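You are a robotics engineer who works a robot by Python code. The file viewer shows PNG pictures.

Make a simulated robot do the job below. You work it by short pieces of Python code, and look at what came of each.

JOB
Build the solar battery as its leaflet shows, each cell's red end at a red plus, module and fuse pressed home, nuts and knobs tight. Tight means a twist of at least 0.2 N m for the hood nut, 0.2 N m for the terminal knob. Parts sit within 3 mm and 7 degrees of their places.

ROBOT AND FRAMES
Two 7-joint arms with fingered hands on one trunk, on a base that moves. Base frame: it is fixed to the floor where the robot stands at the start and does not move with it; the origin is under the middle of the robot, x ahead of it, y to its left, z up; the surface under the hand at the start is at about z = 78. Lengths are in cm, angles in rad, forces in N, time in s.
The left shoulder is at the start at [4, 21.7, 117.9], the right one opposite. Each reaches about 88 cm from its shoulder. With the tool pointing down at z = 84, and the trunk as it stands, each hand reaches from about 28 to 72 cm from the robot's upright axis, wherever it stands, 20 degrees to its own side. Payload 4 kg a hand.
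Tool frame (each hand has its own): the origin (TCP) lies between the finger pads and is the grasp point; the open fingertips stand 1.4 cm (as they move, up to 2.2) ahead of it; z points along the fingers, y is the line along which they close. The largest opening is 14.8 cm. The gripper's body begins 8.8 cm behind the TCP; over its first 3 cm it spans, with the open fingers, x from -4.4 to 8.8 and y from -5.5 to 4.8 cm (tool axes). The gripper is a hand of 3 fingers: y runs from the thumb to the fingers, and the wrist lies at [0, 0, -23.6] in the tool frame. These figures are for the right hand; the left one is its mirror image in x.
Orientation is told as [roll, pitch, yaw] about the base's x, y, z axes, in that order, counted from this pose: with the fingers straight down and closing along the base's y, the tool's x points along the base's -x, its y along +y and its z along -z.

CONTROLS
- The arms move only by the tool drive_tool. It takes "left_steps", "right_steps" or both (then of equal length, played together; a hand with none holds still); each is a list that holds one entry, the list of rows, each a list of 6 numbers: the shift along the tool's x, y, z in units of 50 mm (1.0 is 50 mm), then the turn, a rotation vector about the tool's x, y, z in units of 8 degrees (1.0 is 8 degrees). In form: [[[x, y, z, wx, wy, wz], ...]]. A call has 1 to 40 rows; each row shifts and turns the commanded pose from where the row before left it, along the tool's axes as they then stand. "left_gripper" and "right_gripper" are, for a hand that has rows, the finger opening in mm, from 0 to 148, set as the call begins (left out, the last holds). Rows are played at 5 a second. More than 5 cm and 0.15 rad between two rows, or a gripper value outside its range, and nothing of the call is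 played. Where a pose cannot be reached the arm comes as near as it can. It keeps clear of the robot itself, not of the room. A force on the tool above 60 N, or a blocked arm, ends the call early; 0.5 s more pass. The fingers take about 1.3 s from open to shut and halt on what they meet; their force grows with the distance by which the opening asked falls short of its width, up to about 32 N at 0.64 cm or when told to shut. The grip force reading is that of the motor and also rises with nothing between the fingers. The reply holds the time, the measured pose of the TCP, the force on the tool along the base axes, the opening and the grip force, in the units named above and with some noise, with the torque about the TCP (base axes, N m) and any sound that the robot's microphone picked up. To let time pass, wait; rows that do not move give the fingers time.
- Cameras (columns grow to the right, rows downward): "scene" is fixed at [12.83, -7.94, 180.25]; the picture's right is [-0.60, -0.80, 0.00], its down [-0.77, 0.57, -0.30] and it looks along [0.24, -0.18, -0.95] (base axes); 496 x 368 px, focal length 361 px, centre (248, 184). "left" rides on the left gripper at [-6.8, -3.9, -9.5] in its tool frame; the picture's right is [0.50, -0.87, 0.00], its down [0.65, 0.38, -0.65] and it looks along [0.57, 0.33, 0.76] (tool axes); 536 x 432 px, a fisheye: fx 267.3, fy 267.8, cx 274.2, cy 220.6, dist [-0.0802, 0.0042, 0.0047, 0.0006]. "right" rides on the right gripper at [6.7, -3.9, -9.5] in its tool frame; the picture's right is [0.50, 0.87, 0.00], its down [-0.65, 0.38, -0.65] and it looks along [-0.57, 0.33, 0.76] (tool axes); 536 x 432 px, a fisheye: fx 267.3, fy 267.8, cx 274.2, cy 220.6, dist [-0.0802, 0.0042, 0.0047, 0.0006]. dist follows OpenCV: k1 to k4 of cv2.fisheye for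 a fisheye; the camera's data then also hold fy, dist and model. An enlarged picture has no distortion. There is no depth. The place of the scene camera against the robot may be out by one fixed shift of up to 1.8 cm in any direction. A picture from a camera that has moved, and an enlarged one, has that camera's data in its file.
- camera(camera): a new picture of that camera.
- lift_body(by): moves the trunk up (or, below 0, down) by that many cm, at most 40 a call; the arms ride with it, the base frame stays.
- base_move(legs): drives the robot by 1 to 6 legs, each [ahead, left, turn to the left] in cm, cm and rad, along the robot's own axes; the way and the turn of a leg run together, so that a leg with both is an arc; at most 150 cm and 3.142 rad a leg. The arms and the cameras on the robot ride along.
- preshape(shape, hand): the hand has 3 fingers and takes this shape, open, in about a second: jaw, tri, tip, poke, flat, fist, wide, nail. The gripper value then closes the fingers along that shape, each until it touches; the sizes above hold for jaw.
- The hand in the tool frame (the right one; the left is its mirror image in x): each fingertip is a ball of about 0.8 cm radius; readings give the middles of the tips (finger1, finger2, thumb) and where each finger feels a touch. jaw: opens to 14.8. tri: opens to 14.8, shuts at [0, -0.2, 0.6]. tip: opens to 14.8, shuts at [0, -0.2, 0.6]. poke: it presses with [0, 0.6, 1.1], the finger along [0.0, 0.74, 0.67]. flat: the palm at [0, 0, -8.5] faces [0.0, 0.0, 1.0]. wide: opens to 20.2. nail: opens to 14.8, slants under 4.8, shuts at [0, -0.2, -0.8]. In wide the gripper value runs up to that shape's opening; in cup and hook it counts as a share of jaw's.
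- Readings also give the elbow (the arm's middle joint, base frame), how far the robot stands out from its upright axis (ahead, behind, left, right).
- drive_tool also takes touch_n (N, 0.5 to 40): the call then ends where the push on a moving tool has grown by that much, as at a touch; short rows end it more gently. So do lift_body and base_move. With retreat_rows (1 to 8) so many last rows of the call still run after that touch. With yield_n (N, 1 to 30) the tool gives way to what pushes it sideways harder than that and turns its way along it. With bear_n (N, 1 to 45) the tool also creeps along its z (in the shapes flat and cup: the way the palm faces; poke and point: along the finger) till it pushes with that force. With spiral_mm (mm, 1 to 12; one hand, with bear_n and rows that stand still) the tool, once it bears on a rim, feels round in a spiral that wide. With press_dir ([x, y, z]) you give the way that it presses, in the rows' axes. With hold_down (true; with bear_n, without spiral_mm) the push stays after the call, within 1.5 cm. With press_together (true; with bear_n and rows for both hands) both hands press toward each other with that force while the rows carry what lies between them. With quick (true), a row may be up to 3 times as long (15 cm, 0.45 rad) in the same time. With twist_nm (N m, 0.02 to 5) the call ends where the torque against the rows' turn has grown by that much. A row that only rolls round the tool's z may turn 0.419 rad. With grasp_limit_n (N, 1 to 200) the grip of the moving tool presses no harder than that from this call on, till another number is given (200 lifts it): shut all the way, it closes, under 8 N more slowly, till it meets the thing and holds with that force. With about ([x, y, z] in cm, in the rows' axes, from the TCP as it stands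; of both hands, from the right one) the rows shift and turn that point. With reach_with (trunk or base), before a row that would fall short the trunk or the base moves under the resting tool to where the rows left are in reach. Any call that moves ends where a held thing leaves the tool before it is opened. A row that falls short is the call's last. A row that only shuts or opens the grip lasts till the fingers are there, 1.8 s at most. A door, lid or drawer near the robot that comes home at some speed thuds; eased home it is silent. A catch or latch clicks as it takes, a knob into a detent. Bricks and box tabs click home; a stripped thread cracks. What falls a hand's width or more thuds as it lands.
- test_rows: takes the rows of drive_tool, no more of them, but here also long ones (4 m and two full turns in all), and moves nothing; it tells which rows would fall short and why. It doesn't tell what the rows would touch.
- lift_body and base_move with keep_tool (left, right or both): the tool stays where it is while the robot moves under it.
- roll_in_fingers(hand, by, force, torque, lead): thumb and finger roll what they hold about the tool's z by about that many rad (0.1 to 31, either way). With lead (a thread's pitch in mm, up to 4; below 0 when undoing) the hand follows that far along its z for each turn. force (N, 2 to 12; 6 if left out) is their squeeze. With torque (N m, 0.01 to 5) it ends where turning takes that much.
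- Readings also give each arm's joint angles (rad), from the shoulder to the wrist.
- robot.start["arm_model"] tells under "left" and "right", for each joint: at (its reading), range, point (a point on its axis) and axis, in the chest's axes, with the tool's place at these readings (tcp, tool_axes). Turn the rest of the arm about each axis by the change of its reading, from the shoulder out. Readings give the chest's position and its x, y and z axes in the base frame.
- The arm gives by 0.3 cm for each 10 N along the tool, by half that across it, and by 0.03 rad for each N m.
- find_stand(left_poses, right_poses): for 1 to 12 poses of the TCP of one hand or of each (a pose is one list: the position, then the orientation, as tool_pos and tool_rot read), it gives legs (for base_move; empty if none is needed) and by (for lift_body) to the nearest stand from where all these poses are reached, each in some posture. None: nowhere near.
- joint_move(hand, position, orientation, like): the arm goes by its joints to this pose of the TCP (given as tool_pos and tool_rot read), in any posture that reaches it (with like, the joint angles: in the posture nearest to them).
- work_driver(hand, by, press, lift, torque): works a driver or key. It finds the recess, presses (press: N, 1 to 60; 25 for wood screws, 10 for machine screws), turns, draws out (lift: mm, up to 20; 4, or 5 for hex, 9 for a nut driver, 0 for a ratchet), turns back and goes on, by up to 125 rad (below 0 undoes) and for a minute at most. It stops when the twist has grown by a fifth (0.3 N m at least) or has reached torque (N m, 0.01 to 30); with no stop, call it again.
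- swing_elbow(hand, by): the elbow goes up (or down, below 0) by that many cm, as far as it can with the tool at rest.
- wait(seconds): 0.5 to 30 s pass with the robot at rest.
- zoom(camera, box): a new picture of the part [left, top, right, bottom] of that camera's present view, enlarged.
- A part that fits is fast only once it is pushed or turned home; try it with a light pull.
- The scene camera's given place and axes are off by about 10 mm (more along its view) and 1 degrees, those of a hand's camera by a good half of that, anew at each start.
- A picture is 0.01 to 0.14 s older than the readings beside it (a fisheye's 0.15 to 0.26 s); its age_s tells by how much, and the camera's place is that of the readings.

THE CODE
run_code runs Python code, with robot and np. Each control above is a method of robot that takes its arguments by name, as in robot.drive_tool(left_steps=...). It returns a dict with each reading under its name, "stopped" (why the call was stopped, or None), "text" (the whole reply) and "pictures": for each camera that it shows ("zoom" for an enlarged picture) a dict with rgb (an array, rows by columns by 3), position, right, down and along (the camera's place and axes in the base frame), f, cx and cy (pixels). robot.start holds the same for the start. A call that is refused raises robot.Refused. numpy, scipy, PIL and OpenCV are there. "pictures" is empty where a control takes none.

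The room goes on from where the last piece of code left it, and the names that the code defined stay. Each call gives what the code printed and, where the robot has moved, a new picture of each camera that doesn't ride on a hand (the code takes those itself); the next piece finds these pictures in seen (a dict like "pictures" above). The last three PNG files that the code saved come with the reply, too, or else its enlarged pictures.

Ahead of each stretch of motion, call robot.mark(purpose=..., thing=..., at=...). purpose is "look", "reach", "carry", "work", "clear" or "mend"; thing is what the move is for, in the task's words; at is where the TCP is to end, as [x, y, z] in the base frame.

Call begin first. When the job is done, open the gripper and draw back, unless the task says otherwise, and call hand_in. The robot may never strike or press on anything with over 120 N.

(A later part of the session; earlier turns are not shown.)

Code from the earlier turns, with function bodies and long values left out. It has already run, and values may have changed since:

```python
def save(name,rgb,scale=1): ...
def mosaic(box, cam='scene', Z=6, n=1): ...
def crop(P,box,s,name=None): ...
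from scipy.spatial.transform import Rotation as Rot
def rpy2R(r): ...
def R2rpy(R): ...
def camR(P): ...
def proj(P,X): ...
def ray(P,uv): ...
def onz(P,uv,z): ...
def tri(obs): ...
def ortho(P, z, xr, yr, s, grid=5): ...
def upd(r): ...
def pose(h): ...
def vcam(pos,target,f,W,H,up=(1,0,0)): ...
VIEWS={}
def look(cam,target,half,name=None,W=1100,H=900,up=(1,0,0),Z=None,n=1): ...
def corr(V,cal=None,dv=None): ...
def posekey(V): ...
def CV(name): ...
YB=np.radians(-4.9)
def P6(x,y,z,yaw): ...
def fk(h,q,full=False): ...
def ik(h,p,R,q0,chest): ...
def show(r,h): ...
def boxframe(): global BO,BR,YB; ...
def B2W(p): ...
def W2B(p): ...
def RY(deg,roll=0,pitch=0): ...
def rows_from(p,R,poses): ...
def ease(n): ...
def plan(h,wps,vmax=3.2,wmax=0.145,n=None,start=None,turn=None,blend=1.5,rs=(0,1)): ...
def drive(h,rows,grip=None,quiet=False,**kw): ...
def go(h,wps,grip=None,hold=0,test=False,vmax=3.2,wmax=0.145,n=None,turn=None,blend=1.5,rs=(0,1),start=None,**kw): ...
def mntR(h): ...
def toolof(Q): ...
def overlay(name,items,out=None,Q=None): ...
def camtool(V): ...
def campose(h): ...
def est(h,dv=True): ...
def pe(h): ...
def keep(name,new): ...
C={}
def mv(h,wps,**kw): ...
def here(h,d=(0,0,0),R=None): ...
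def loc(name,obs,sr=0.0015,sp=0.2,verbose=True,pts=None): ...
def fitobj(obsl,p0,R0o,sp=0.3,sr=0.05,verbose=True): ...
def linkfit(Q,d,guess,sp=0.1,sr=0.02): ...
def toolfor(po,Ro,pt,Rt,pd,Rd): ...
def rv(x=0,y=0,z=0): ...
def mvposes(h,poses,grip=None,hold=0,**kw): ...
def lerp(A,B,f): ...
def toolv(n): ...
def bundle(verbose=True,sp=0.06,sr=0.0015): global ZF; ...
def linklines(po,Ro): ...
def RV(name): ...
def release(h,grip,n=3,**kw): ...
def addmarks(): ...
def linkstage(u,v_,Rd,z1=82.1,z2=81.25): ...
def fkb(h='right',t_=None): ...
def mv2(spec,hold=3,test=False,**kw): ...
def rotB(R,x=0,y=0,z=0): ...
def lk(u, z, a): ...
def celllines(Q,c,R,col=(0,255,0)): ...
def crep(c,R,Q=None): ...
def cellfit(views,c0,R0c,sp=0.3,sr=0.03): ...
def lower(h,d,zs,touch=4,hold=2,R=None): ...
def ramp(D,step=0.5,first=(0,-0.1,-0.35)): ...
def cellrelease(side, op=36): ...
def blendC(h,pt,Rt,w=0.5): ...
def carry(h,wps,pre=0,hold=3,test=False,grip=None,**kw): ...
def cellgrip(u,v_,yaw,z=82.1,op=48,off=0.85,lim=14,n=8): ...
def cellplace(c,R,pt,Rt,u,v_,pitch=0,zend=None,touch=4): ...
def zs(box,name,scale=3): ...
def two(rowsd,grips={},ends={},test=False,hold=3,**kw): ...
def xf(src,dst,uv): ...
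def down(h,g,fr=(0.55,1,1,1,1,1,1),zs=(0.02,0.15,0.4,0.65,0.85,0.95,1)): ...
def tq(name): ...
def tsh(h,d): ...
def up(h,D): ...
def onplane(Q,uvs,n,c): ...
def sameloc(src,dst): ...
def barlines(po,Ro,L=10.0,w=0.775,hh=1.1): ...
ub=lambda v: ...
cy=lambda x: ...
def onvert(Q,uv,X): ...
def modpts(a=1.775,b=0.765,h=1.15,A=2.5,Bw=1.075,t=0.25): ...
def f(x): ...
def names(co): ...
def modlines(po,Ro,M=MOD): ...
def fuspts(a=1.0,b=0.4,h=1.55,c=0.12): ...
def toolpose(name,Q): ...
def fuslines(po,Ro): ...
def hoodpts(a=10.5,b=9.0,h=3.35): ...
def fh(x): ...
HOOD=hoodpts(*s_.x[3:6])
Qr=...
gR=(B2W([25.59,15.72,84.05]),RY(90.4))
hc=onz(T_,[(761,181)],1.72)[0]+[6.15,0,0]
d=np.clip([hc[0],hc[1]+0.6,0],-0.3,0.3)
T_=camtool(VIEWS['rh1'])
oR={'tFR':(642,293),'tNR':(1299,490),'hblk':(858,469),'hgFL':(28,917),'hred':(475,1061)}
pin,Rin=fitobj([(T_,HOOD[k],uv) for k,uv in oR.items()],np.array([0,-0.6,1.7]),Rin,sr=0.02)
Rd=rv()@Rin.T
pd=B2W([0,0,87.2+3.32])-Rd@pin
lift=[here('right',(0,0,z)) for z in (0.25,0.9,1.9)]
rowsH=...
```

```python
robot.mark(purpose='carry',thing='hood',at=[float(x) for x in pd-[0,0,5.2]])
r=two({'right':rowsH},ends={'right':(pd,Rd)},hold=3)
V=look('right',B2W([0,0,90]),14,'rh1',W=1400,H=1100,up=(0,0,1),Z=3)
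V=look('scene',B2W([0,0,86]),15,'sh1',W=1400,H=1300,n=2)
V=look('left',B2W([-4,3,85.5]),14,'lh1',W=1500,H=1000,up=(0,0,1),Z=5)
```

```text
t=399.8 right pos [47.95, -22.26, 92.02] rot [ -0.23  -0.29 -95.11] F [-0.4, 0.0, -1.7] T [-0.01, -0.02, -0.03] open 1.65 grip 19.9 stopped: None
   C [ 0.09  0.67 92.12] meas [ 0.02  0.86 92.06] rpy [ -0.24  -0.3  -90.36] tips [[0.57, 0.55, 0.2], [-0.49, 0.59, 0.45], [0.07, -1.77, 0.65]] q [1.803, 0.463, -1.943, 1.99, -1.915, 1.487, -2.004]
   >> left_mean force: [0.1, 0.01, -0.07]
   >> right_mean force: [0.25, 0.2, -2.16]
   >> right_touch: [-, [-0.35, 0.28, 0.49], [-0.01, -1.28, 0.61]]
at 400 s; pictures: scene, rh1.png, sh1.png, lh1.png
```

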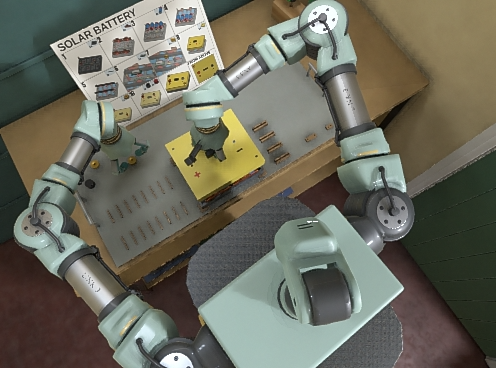

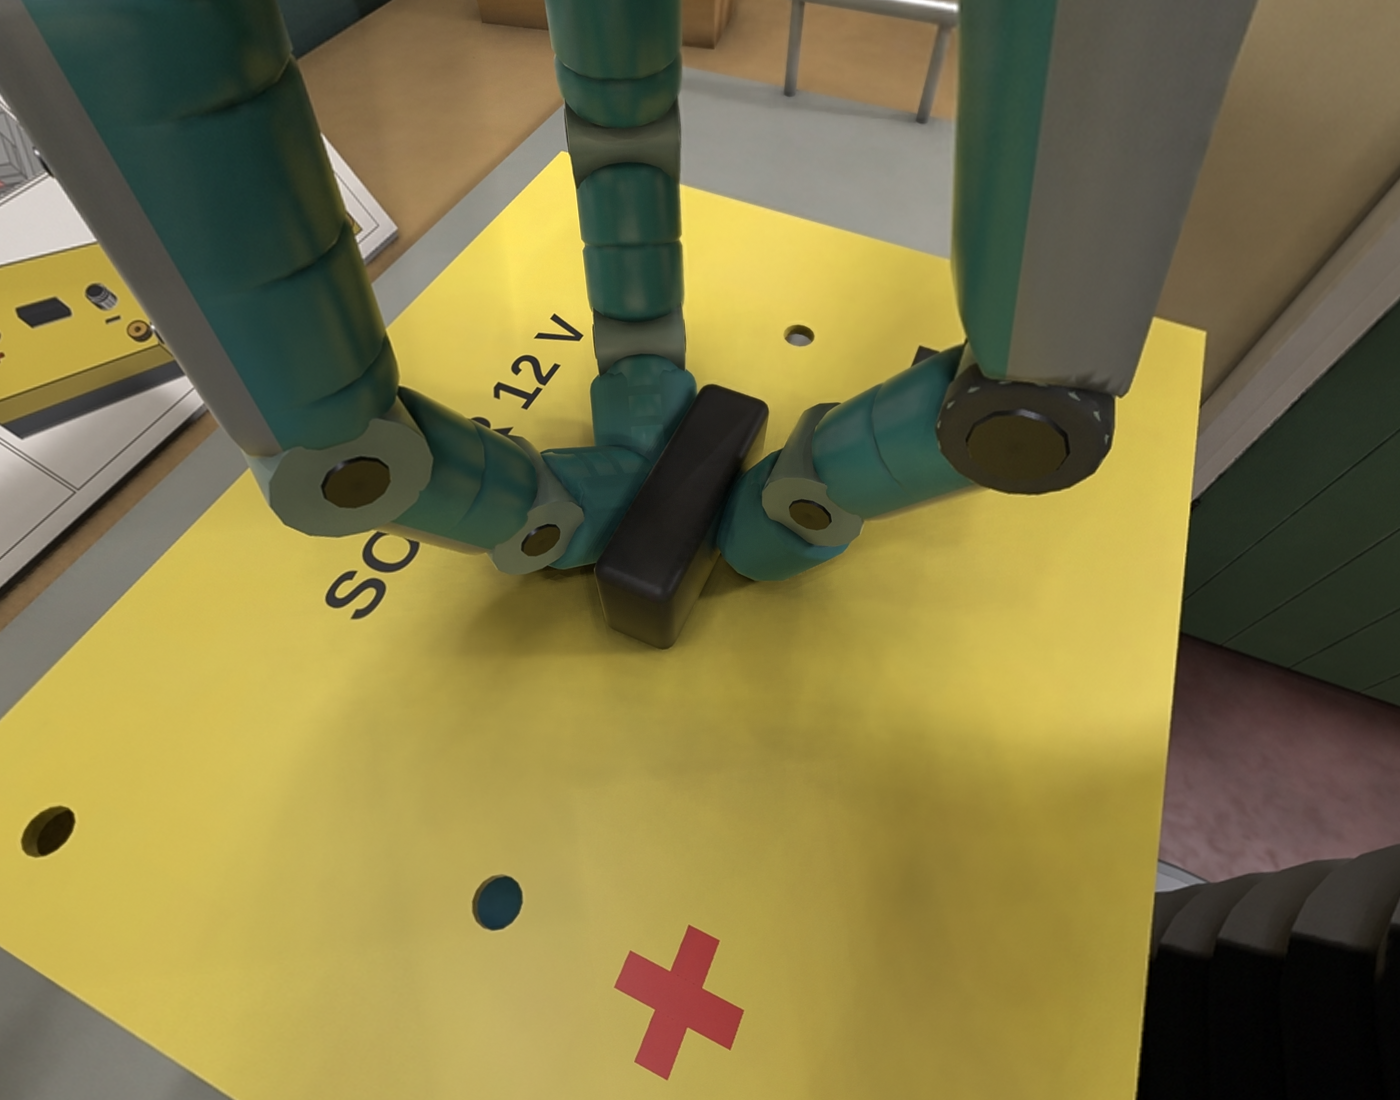

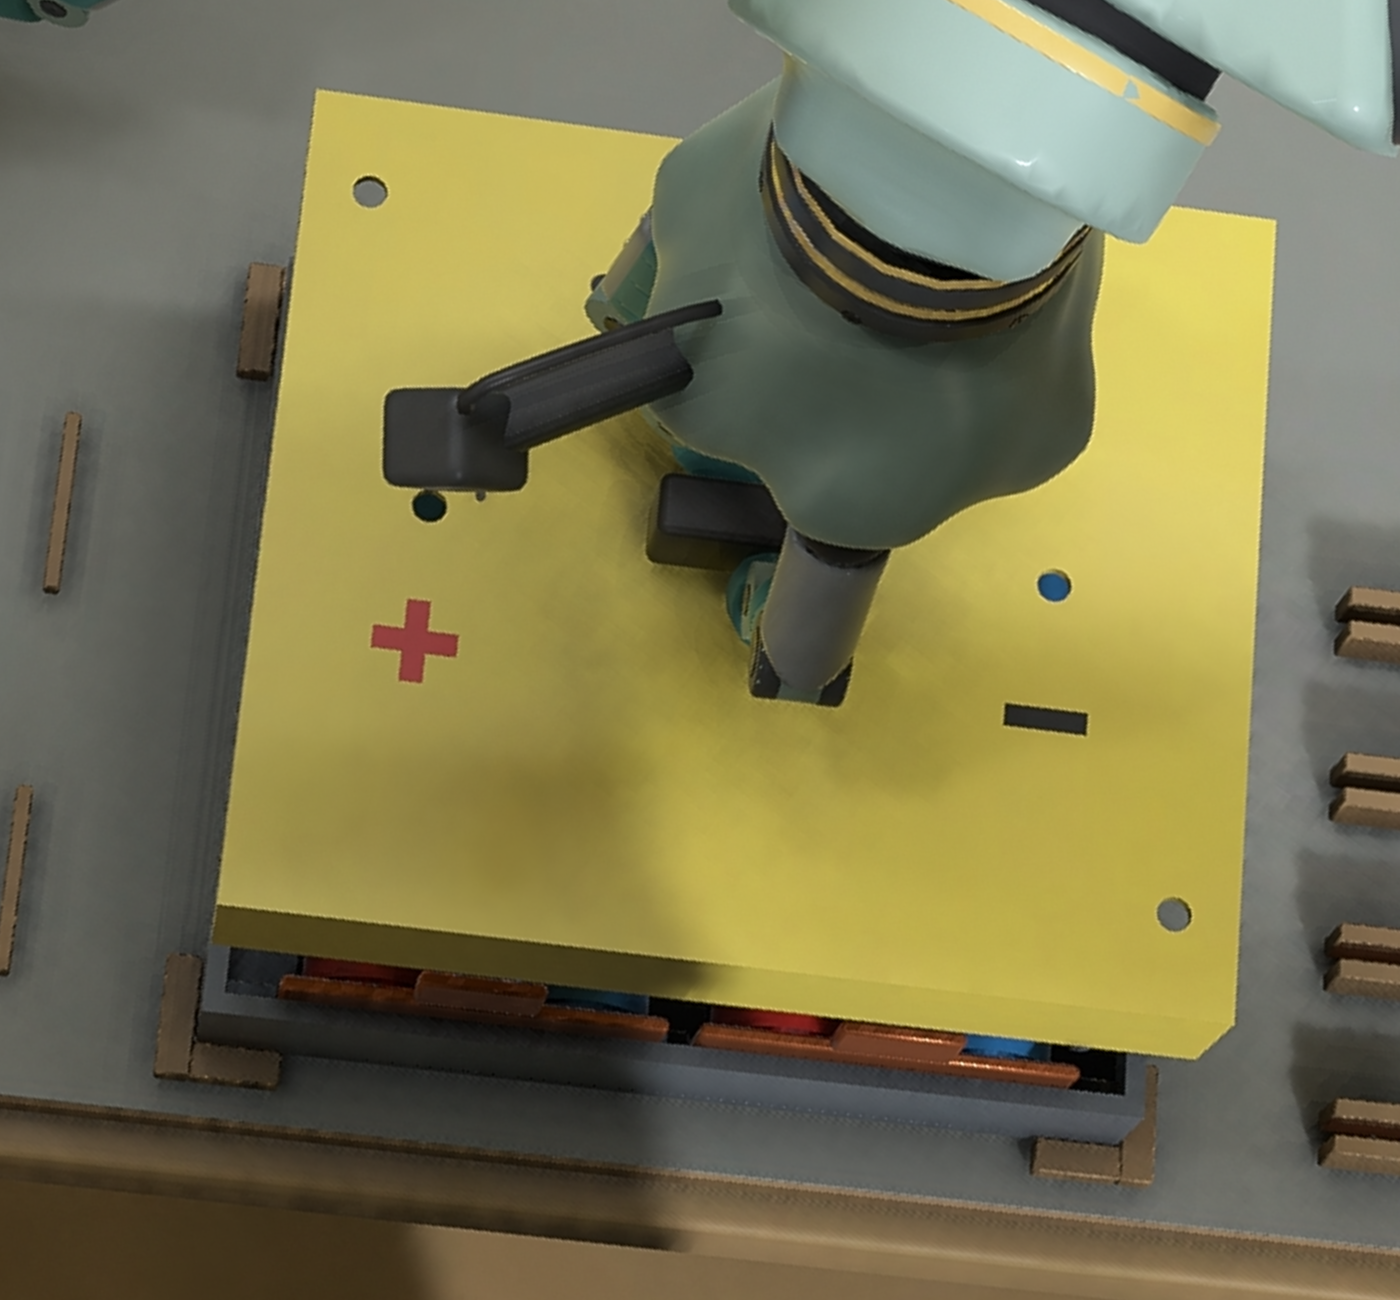

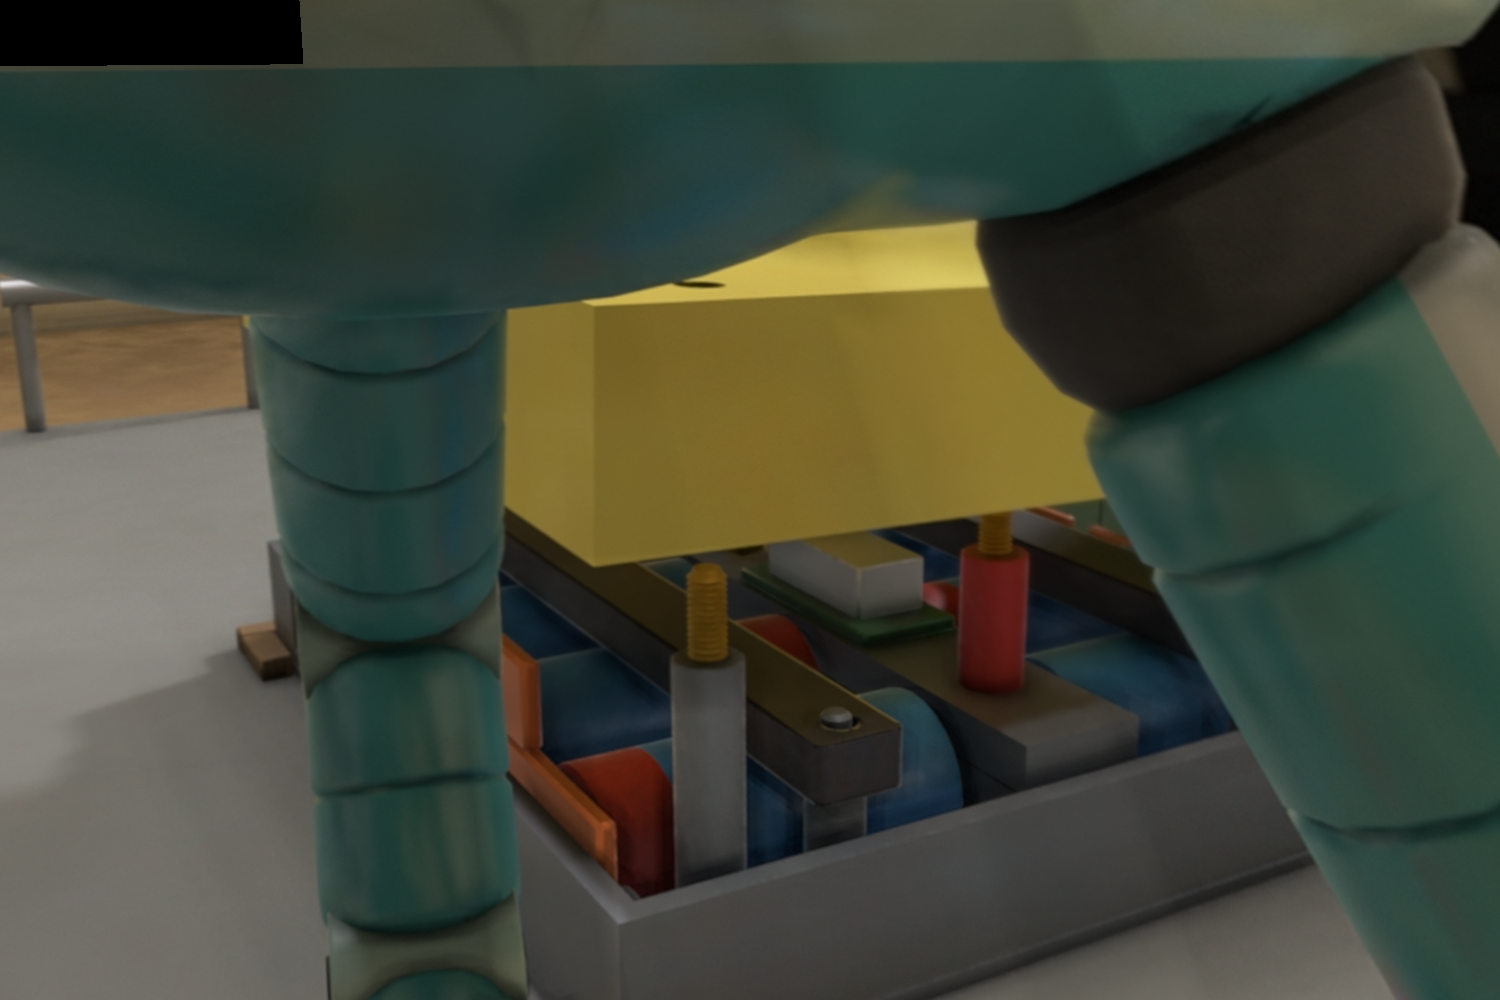

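```python
Qs=CV('sh1')
Ql=loc('lh1',{'gFL':(707,570),'pFL':(836,713),'cFL':(619,922),'cFR':(267,541),'spFL':(1026,745),'spNL':(1138,714),'mtFL':(858,568),'mtNL':(922,557)},sr=0.003)
T_=camtool(VIEWS['rh1'])
oR={'tFR':(561,151),'tNR':(1206,331),'hblk':(799,335),'hgFL':(48,831),'hred':(497,902)}
pin,Rin=fitobj([(T_,HOOD[k],uv) for k,uv in oR.items()],pin,Rin,sr=0.05);print(pin,np.degrees(Rot.from_matrix(Rin@np.diag([-1.,1,-1])).as_rotvec()))
pt,Rt=est('right',dv=False);print('from the hand',W2B(pt+Rt@pin),np.degrees(Rot.from_matrix(BR.T@Rt@Rin).as_rotvec()))
oS={'tFL':(317,89),'tFR':(1277,220),'tNR':(1236,1023),'tNL':(217,905),'bNL':(213,943),'bNR':(1197,1059),'hgFL':(370,192),'hred':(429,506),'hblk':(1054,586),'hgNR':(1174,914)}
oL={'tFL':(595,306),'bFL':(596,567),'hgFL':(699,284)}
m=np.array([-0.6,0.6])
po,Ro=fitobj([(Qs,HOOD[k],np.array(uv)+m) for k,uv in oS.items()]+[(Ql,HOOD[k],uv) for k,uv in oL.items()],pt+Rt@pin,Rt@Rin,sr=0.004)
print(W2B(po),np.degrees(Rot.from_matrix(BR.T@Ro).as_rotvec()))
print({k:np.round(W2B(po+Ro@HOOD[k]),2).tolist() for k in('bFL','bFR','bNL','bNR')})
```

```text
loc lh1 d [-0.187 -0.199  0.161] [ 0.047 -0.015 -0.2  ] res {'gFL': [-0.3, -1.5], 'pFL': [-0.3, -0.6], 'cFL': [0.5, -0.1], 'cFR': [0.2, 1.1], 'spFL': [-0.7, 1.0], 'spNL': [-1.6, 2.2], 'mtFL': [0.8, -0.5], 'mtNL': [1.3, -1.7]} 
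  tool box [-20.99  14.62  84.23] rpy [  0.06  -0.34 105.04]
fit res [-0.5  0.2  0.3  0.2 -0.3 -0.1 -0.  -0.5  0.3  0.3] sd [0.016 0.019 0.023 0.178 0.178 0.094]
[ 0.085 -0.665  1.63 ] [-2.014 -0.201 -0.148]
from the hand [-0.056  0.187 90.434] [ 1.769 -0.509 -0.202]
fit res [-0.3  0.9 -1.9 -0.2 -1.2  0.7  1.3 -0.4 -1.2  1.6 -0.2  0.2  0.4  0.5  0.1 -0.3  0.4 -1.1  0.6 -0.6 -0.5  1.  -0.9 -6.1  0.3  1.2] sd [0.014 0.012 0.035 0.16  0.152 0.063]
[-0.068  0.021 90.502] [ 1.67  -0.602 -0.276]
{'bFL': [-10.5, 9.21, 87.34], 'bFR': [10.52, 9.11, 87.56], 'bNL': [-10.58, -8.87, 86.81], 'bNR': [10.43, -8.97, 87.03]}
at 400 s; pictures: none, as the robot has not moved
```

```python
pt,Rt=po-Ro@Rin.T@pin,Ro@Rin.T
pd,Rd=toolfor(po,Ro,pt,Rt,B2W([0,0,84.55+3.32]),rv())
dp=pd-pt;dR=Rd@Rt.T;print(BR.T@dp)
e=(C['right'][0]+dp,dR@C['right'][1])
r=two({'right':down('right',e,fr=(0.4,0.8,1,1,1,1,1,1),zs=(0.02,0.08,0.2,0.38,0.58,0.77,0.92,1))},ends={'right':e},hold=3,touch_n=4)
V=look('right',B2W([0,0,87.9]),14,'rh1',W=1400,H=1100,up=(0,0,1),Z=3)
V=look('scene',B2W([0,0,86]),15,'sh1',W=1400,H=1300,n=2)
V=look('left',B2W([-8,5,84.5]),9,'lh1',W=1500,H=1000,up=(0,0,1),Z=6)
```

```text
[ 0.081  0.026 -2.653]
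t=402.2 right pos [47.9, -22.48, 89.18] rot [ -1.78   0.11 -94.82] F [0.4, 0.1, -1.2] T [-0.04, 0.01, 0.01] open 1.65 grip 20.2 stopped: None
   C [ 0.17  0.7  89.47] meas [ 0.22  0.76 89.31] rpy [ -1.77   0.17 -90.07] tips [[0.57, 0.55, 0.2], [-0.4, 0.65, 0.33], [0.07, -1.77, 0.65]] q [1.745, 0.464, -1.962, 1.958, -1.93, 1.449, -2.021]
   >> left_mean force: [0.16, 0.15, 0.16]
   >> right_mean force: [-0.07, -0.18, -2.06]
   >> right_touch: [-, [-0.24, 0.39, 0.38], [0.03, -1.32, 0.47]]
at 402 s; pictures: scene, rh1.png, sh1.png, lh1.png
```

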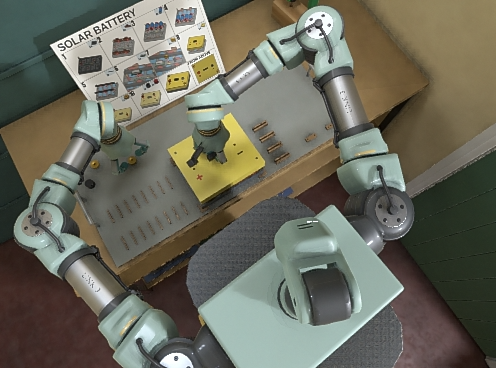

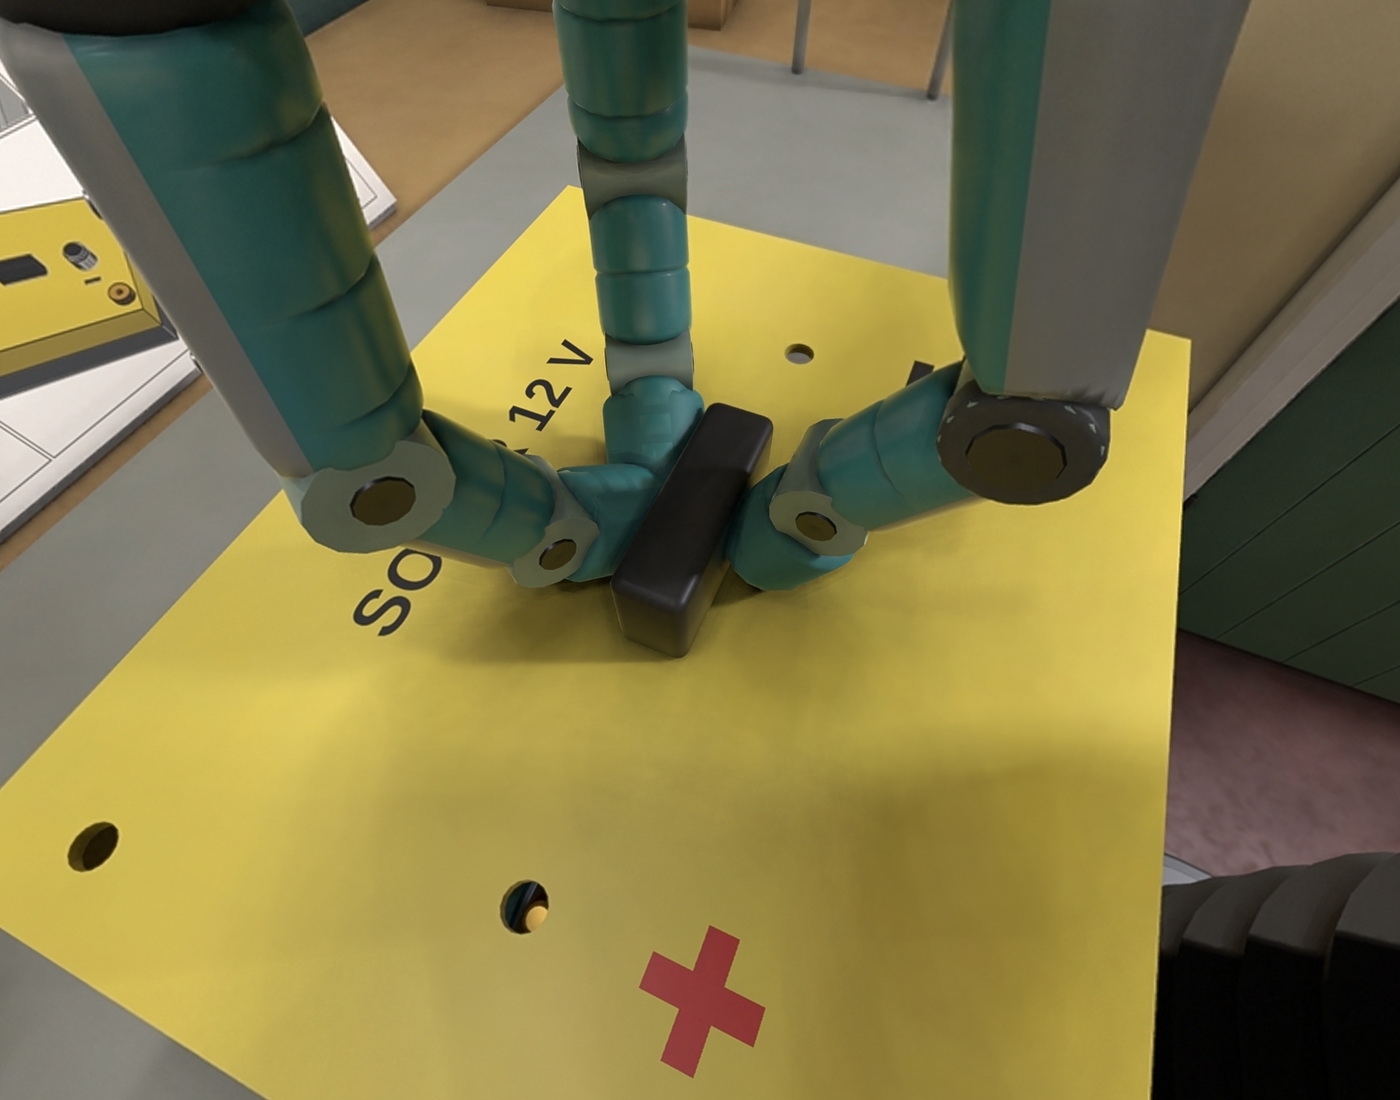

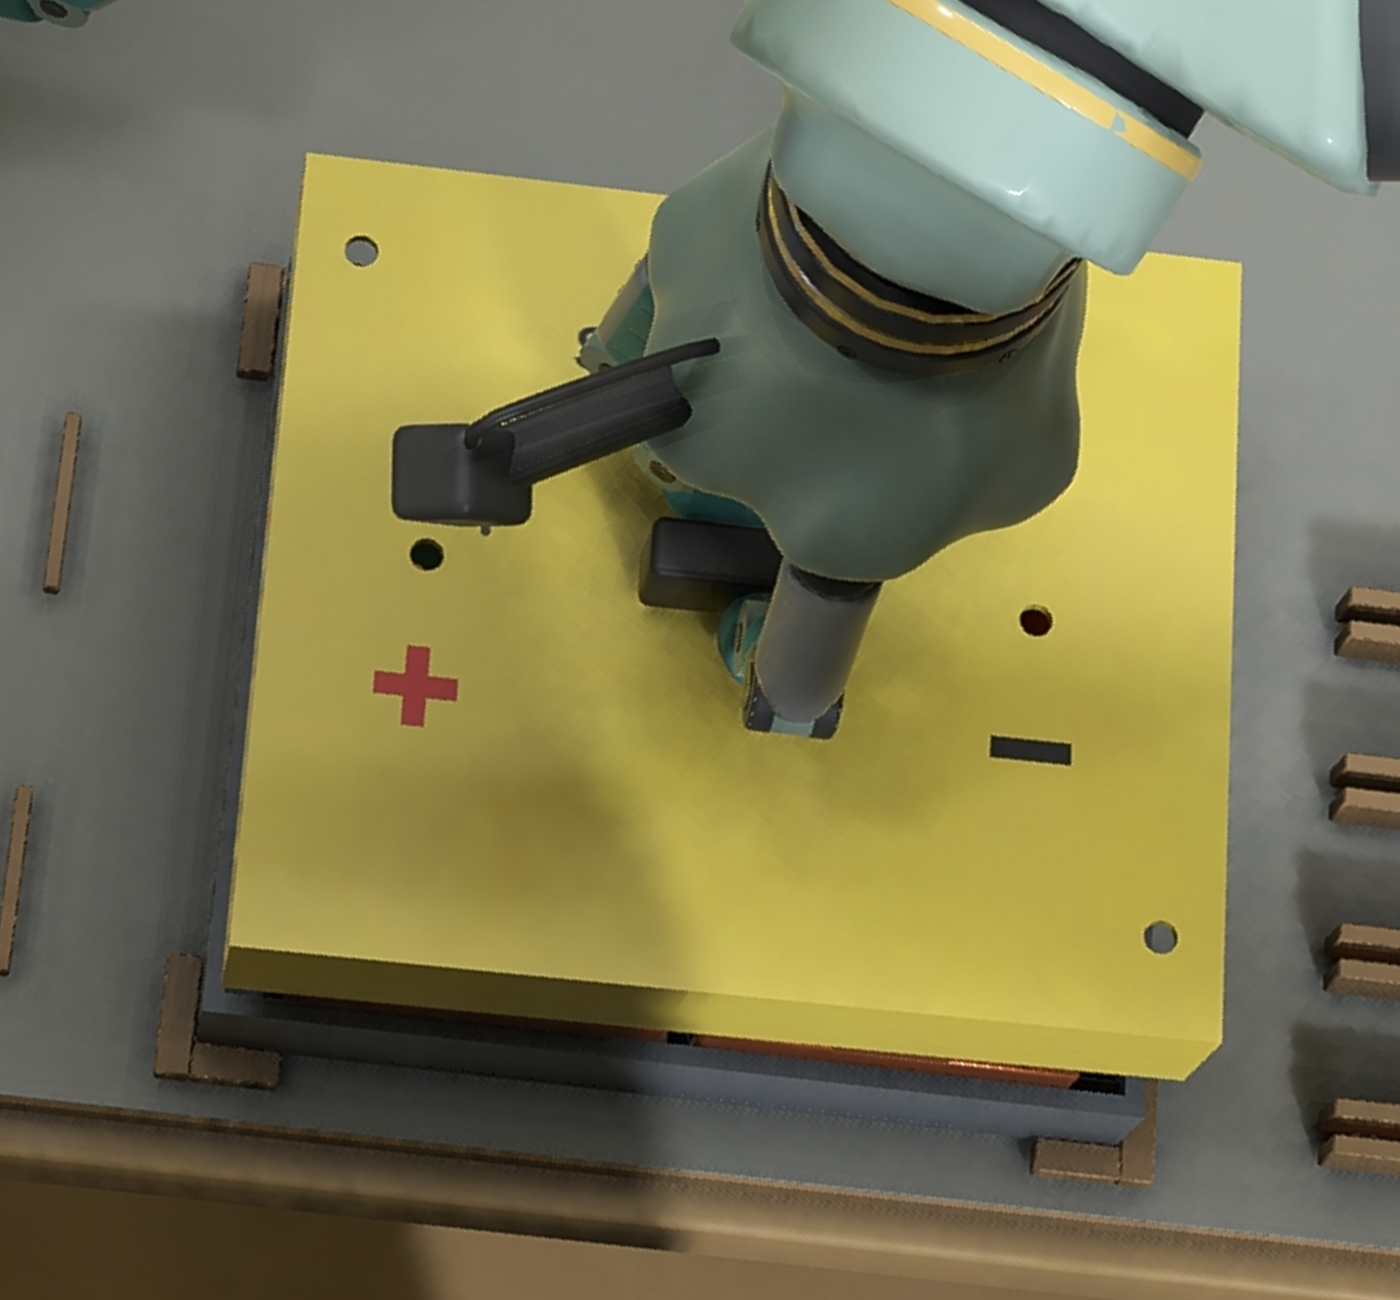

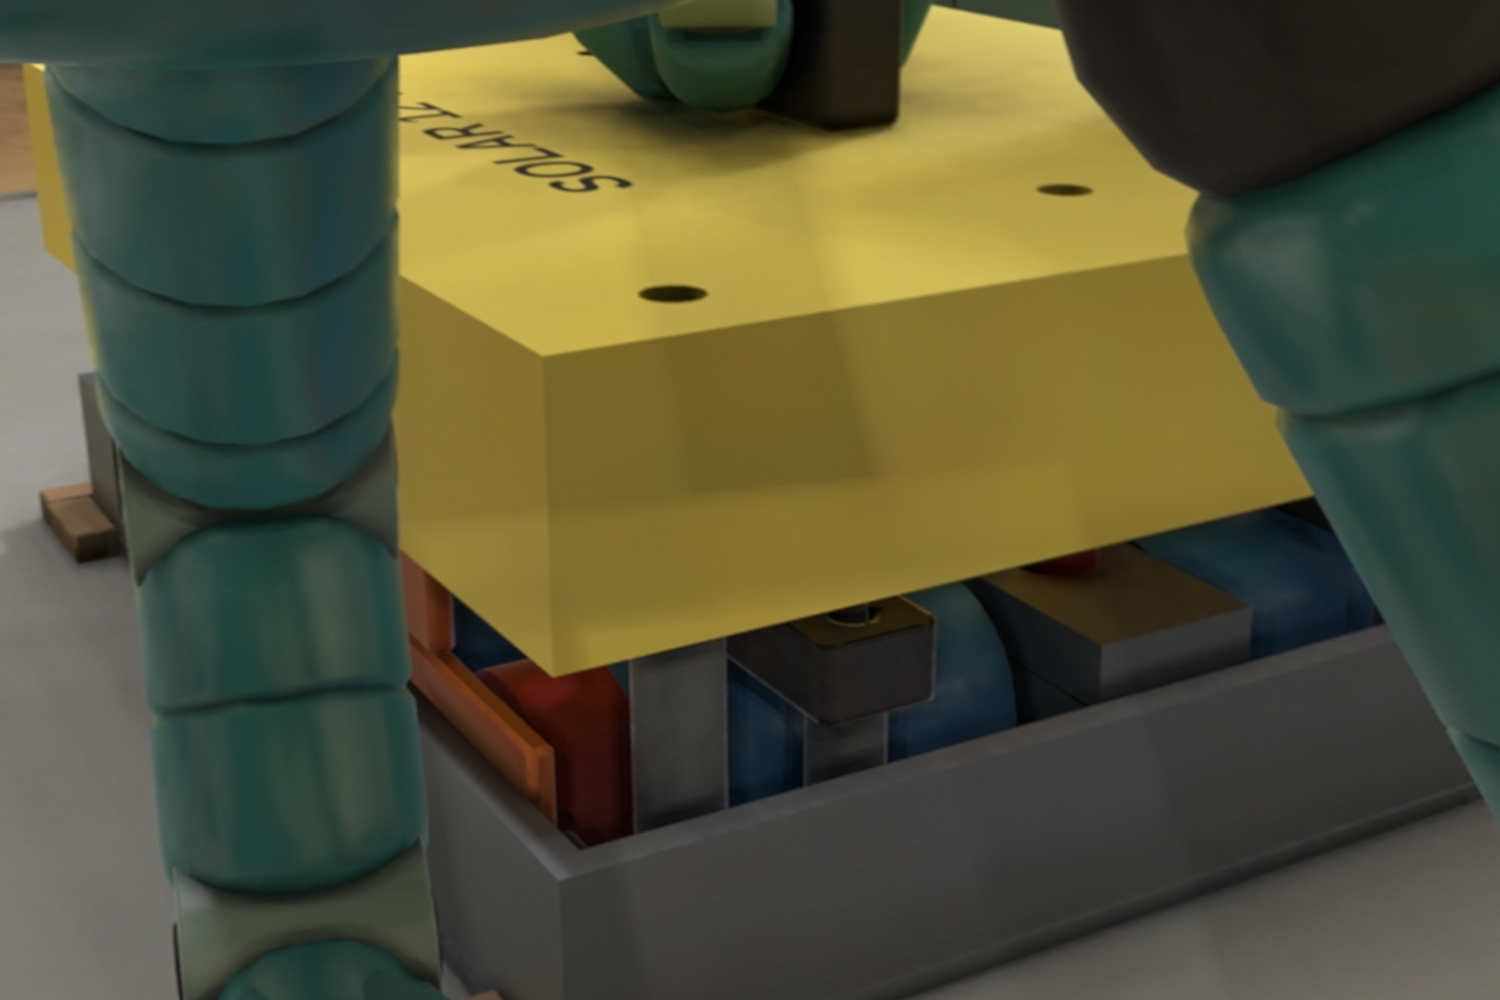

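```python
Qs=CV('sh1')
Ql=loc('lh1',{'cFL':(561,881),'cFR':(78,374),'spFL':(1101,643),'spNL':(1250,605),'iFL':(583,850)},sr=0.003)
T_=camtool(VIEWS['rh1'])
oR={'tFR':(569,185),'tNR':(1191,339),'hblk':(799,354),'hgFL':(93,846),'hred':(524,907)}
pin,Rin=fitobj([(T_,HOOD[k],uv) for k,uv in oR.items()],pin,Rin,sr=0.05);print(pin,np.degrees(Rot.from_matrix(Rin@np.diag([-1.,1,-1])).as_rotvec()))
pt,Rt=est('right',dv=False);print('from the hand',W2B(pt+Rt@pin),np.degrees(Rot.from_matrix(BR.T@Rt@Rin).as_rotvec()))
oS={'tFL':(307,153),'tFR':(1242,262),'tNR':(1223,1040),'tNL':(230,946),'bNL':(225,988),'bNR':(1185,1080),'hgFL':(362,251),'hred':(427,554),'hblk':(1036,620),'hgNR':(1161,937)}
oL={'tFL':(543,356),'bFL':(554,677),'hgFL':(673,294),'hred':(1064,190),'tFR':(24,65),'bFR':(44,248)}
po,Ro=fitobj([(Qs,HOOD[k],np.array(uv)+m) for k,uv in oS.items()]+[(Ql,HOOD[k],uv) for k,uv in oL.items()],pt+Rt@pin,Rt@Rin,sr=0.004)
print(W2B(po),np.degrees(Rot.from_matrix(BR.T@Ro).as_rotvec()))
print({k:np.round(W2B(po+Ro@HOOD[k]),2).tolist() for k in('bFL','bFR','bNL','bNR','hgFL','hgNR','hred','hblk')})
```

```text
loc lh1 d [-0.263 -0.252  0.156] [ 0.079 -0.083 -0.137] res {'cFL': [-1.1, -2.0], 'cFR': [0.1, 0.4], 'spFL': [0.2, 2.1], 'spNL': [0.3, -0.1], 'iFL': [0.3, -1.4]} 
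  tool box [-20.94  14.57  84.22] rpy [ -0.02  -0.36 105.1 ]
fit res [-1.5  0.4  0.5  0.7  0.2 -0.5  0.1 -0.4  0.1  0.1] sd [0.017 0.02  0.025 0.192 0.188 0.099]
[ 0.094 -0.641  1.632] [-2.096 -0.337 -1.013]
from the hand [ 0.121  0.067 87.701] [ 0.332 -0.155  0.95 ]
fit res [-0.2  1.  -2.3  1.2 -0.5  2.4  1.1  0.6 -2.4 -0.1 -0.6 -0.1 -0.4  1.4 -0.5  1.1 -0.2  0.4  0.1 -0.4 -0.8  2.1  0.4 -4.7 -0.8  0.8 -0.8 -1.2 -3.4 -1.6 -0.8
  0.4] sd [0.009 0.01  0.016 0.061 0.108 0.04 ]
[ 0.146  0.124 87.708] [ 0.241 -0.121  1.005]
{'bFL': [-10.51, 9.0, 84.4], 'bFR': [10.5, 9.36, 84.45], 'bNL': [-10.2, -9.09, 84.33], 'bNR': [10.82, -8.72, 84.37], 'hgFL': [-9.09, 6.81, 87.72], 'hgNR': [9.39, -6.56, 87.7], 'hred': [-7.01, -0.0, 87.69], 'hblk': [6.3, 0.23, 87.72]}
at 402 s; pictures: none, as the robot has not moved
```

```python
pt,Rt=po-Ro@Rin.T@pin,Ro@Rin.T
pd,Rd=toolfor(po,Ro,pt,Rt,B2W([0,0,W2B(po)[2]]),rv())
dp=pd-pt;dR=Rd@Rt.T;print(BR.T@dp)
p1=C['right'][0]+dp;R1=dR@C['right'][1]
poses=[lerp(C['right'],(p1,R1),0.7)]+[(p1+[0,0,z],R1) for z in (0,-0.1,-0.3,-0.55,-0.8,-1.0,-1.2,-1.45,-1.75,-2.05,-2.3,-2.45)]
r=mvposes('right',poses,hold=3,touch_n=4)
V=look('right',B2W([0,0,86]),14,'rh1',W=1400,H=1100,up=(0,0,1),Z=3)
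V=look('scene',B2W([0,0,86]),15,'sh1',W=1400,H=1300,n=2)
V=look('left',B2W([-8,5,84.5]),9,'lh1',W=1500,H=1000,up=(0,0,1),Z=6)
```

```text
[-0.131 -0.119 -0.003]
t=405.6 right pos [47.86, -22.09, 86.86] rot [ -2.12   0.23 -95.63] F [-0.8, -0.9, 0.9] T [-0.03, 0.0, 0.0] open 1.63 grip 20.1 stopped: None
   >> left_mean force: [-0.17, -0.06, 0.01]
   >> right_mean force: [0.0, -0.48, -0.22]
   >> right_touch: [-, [-0.18, 0.26, 0.4], [0.03, -1.38, 0.52]]
   C [ 0.04  0.58 87.02] meas [-0.08  0.69 86.99] rpy [ -2.08   0.31 -90.85] tips [[0.57, 0.55, 0.2], [-0.4, 0.65, 0.33], [0.07, -1.77, 0.65]]
at 406 s; pictures: scene, rh1.png, sh1.png, lh1.png
```

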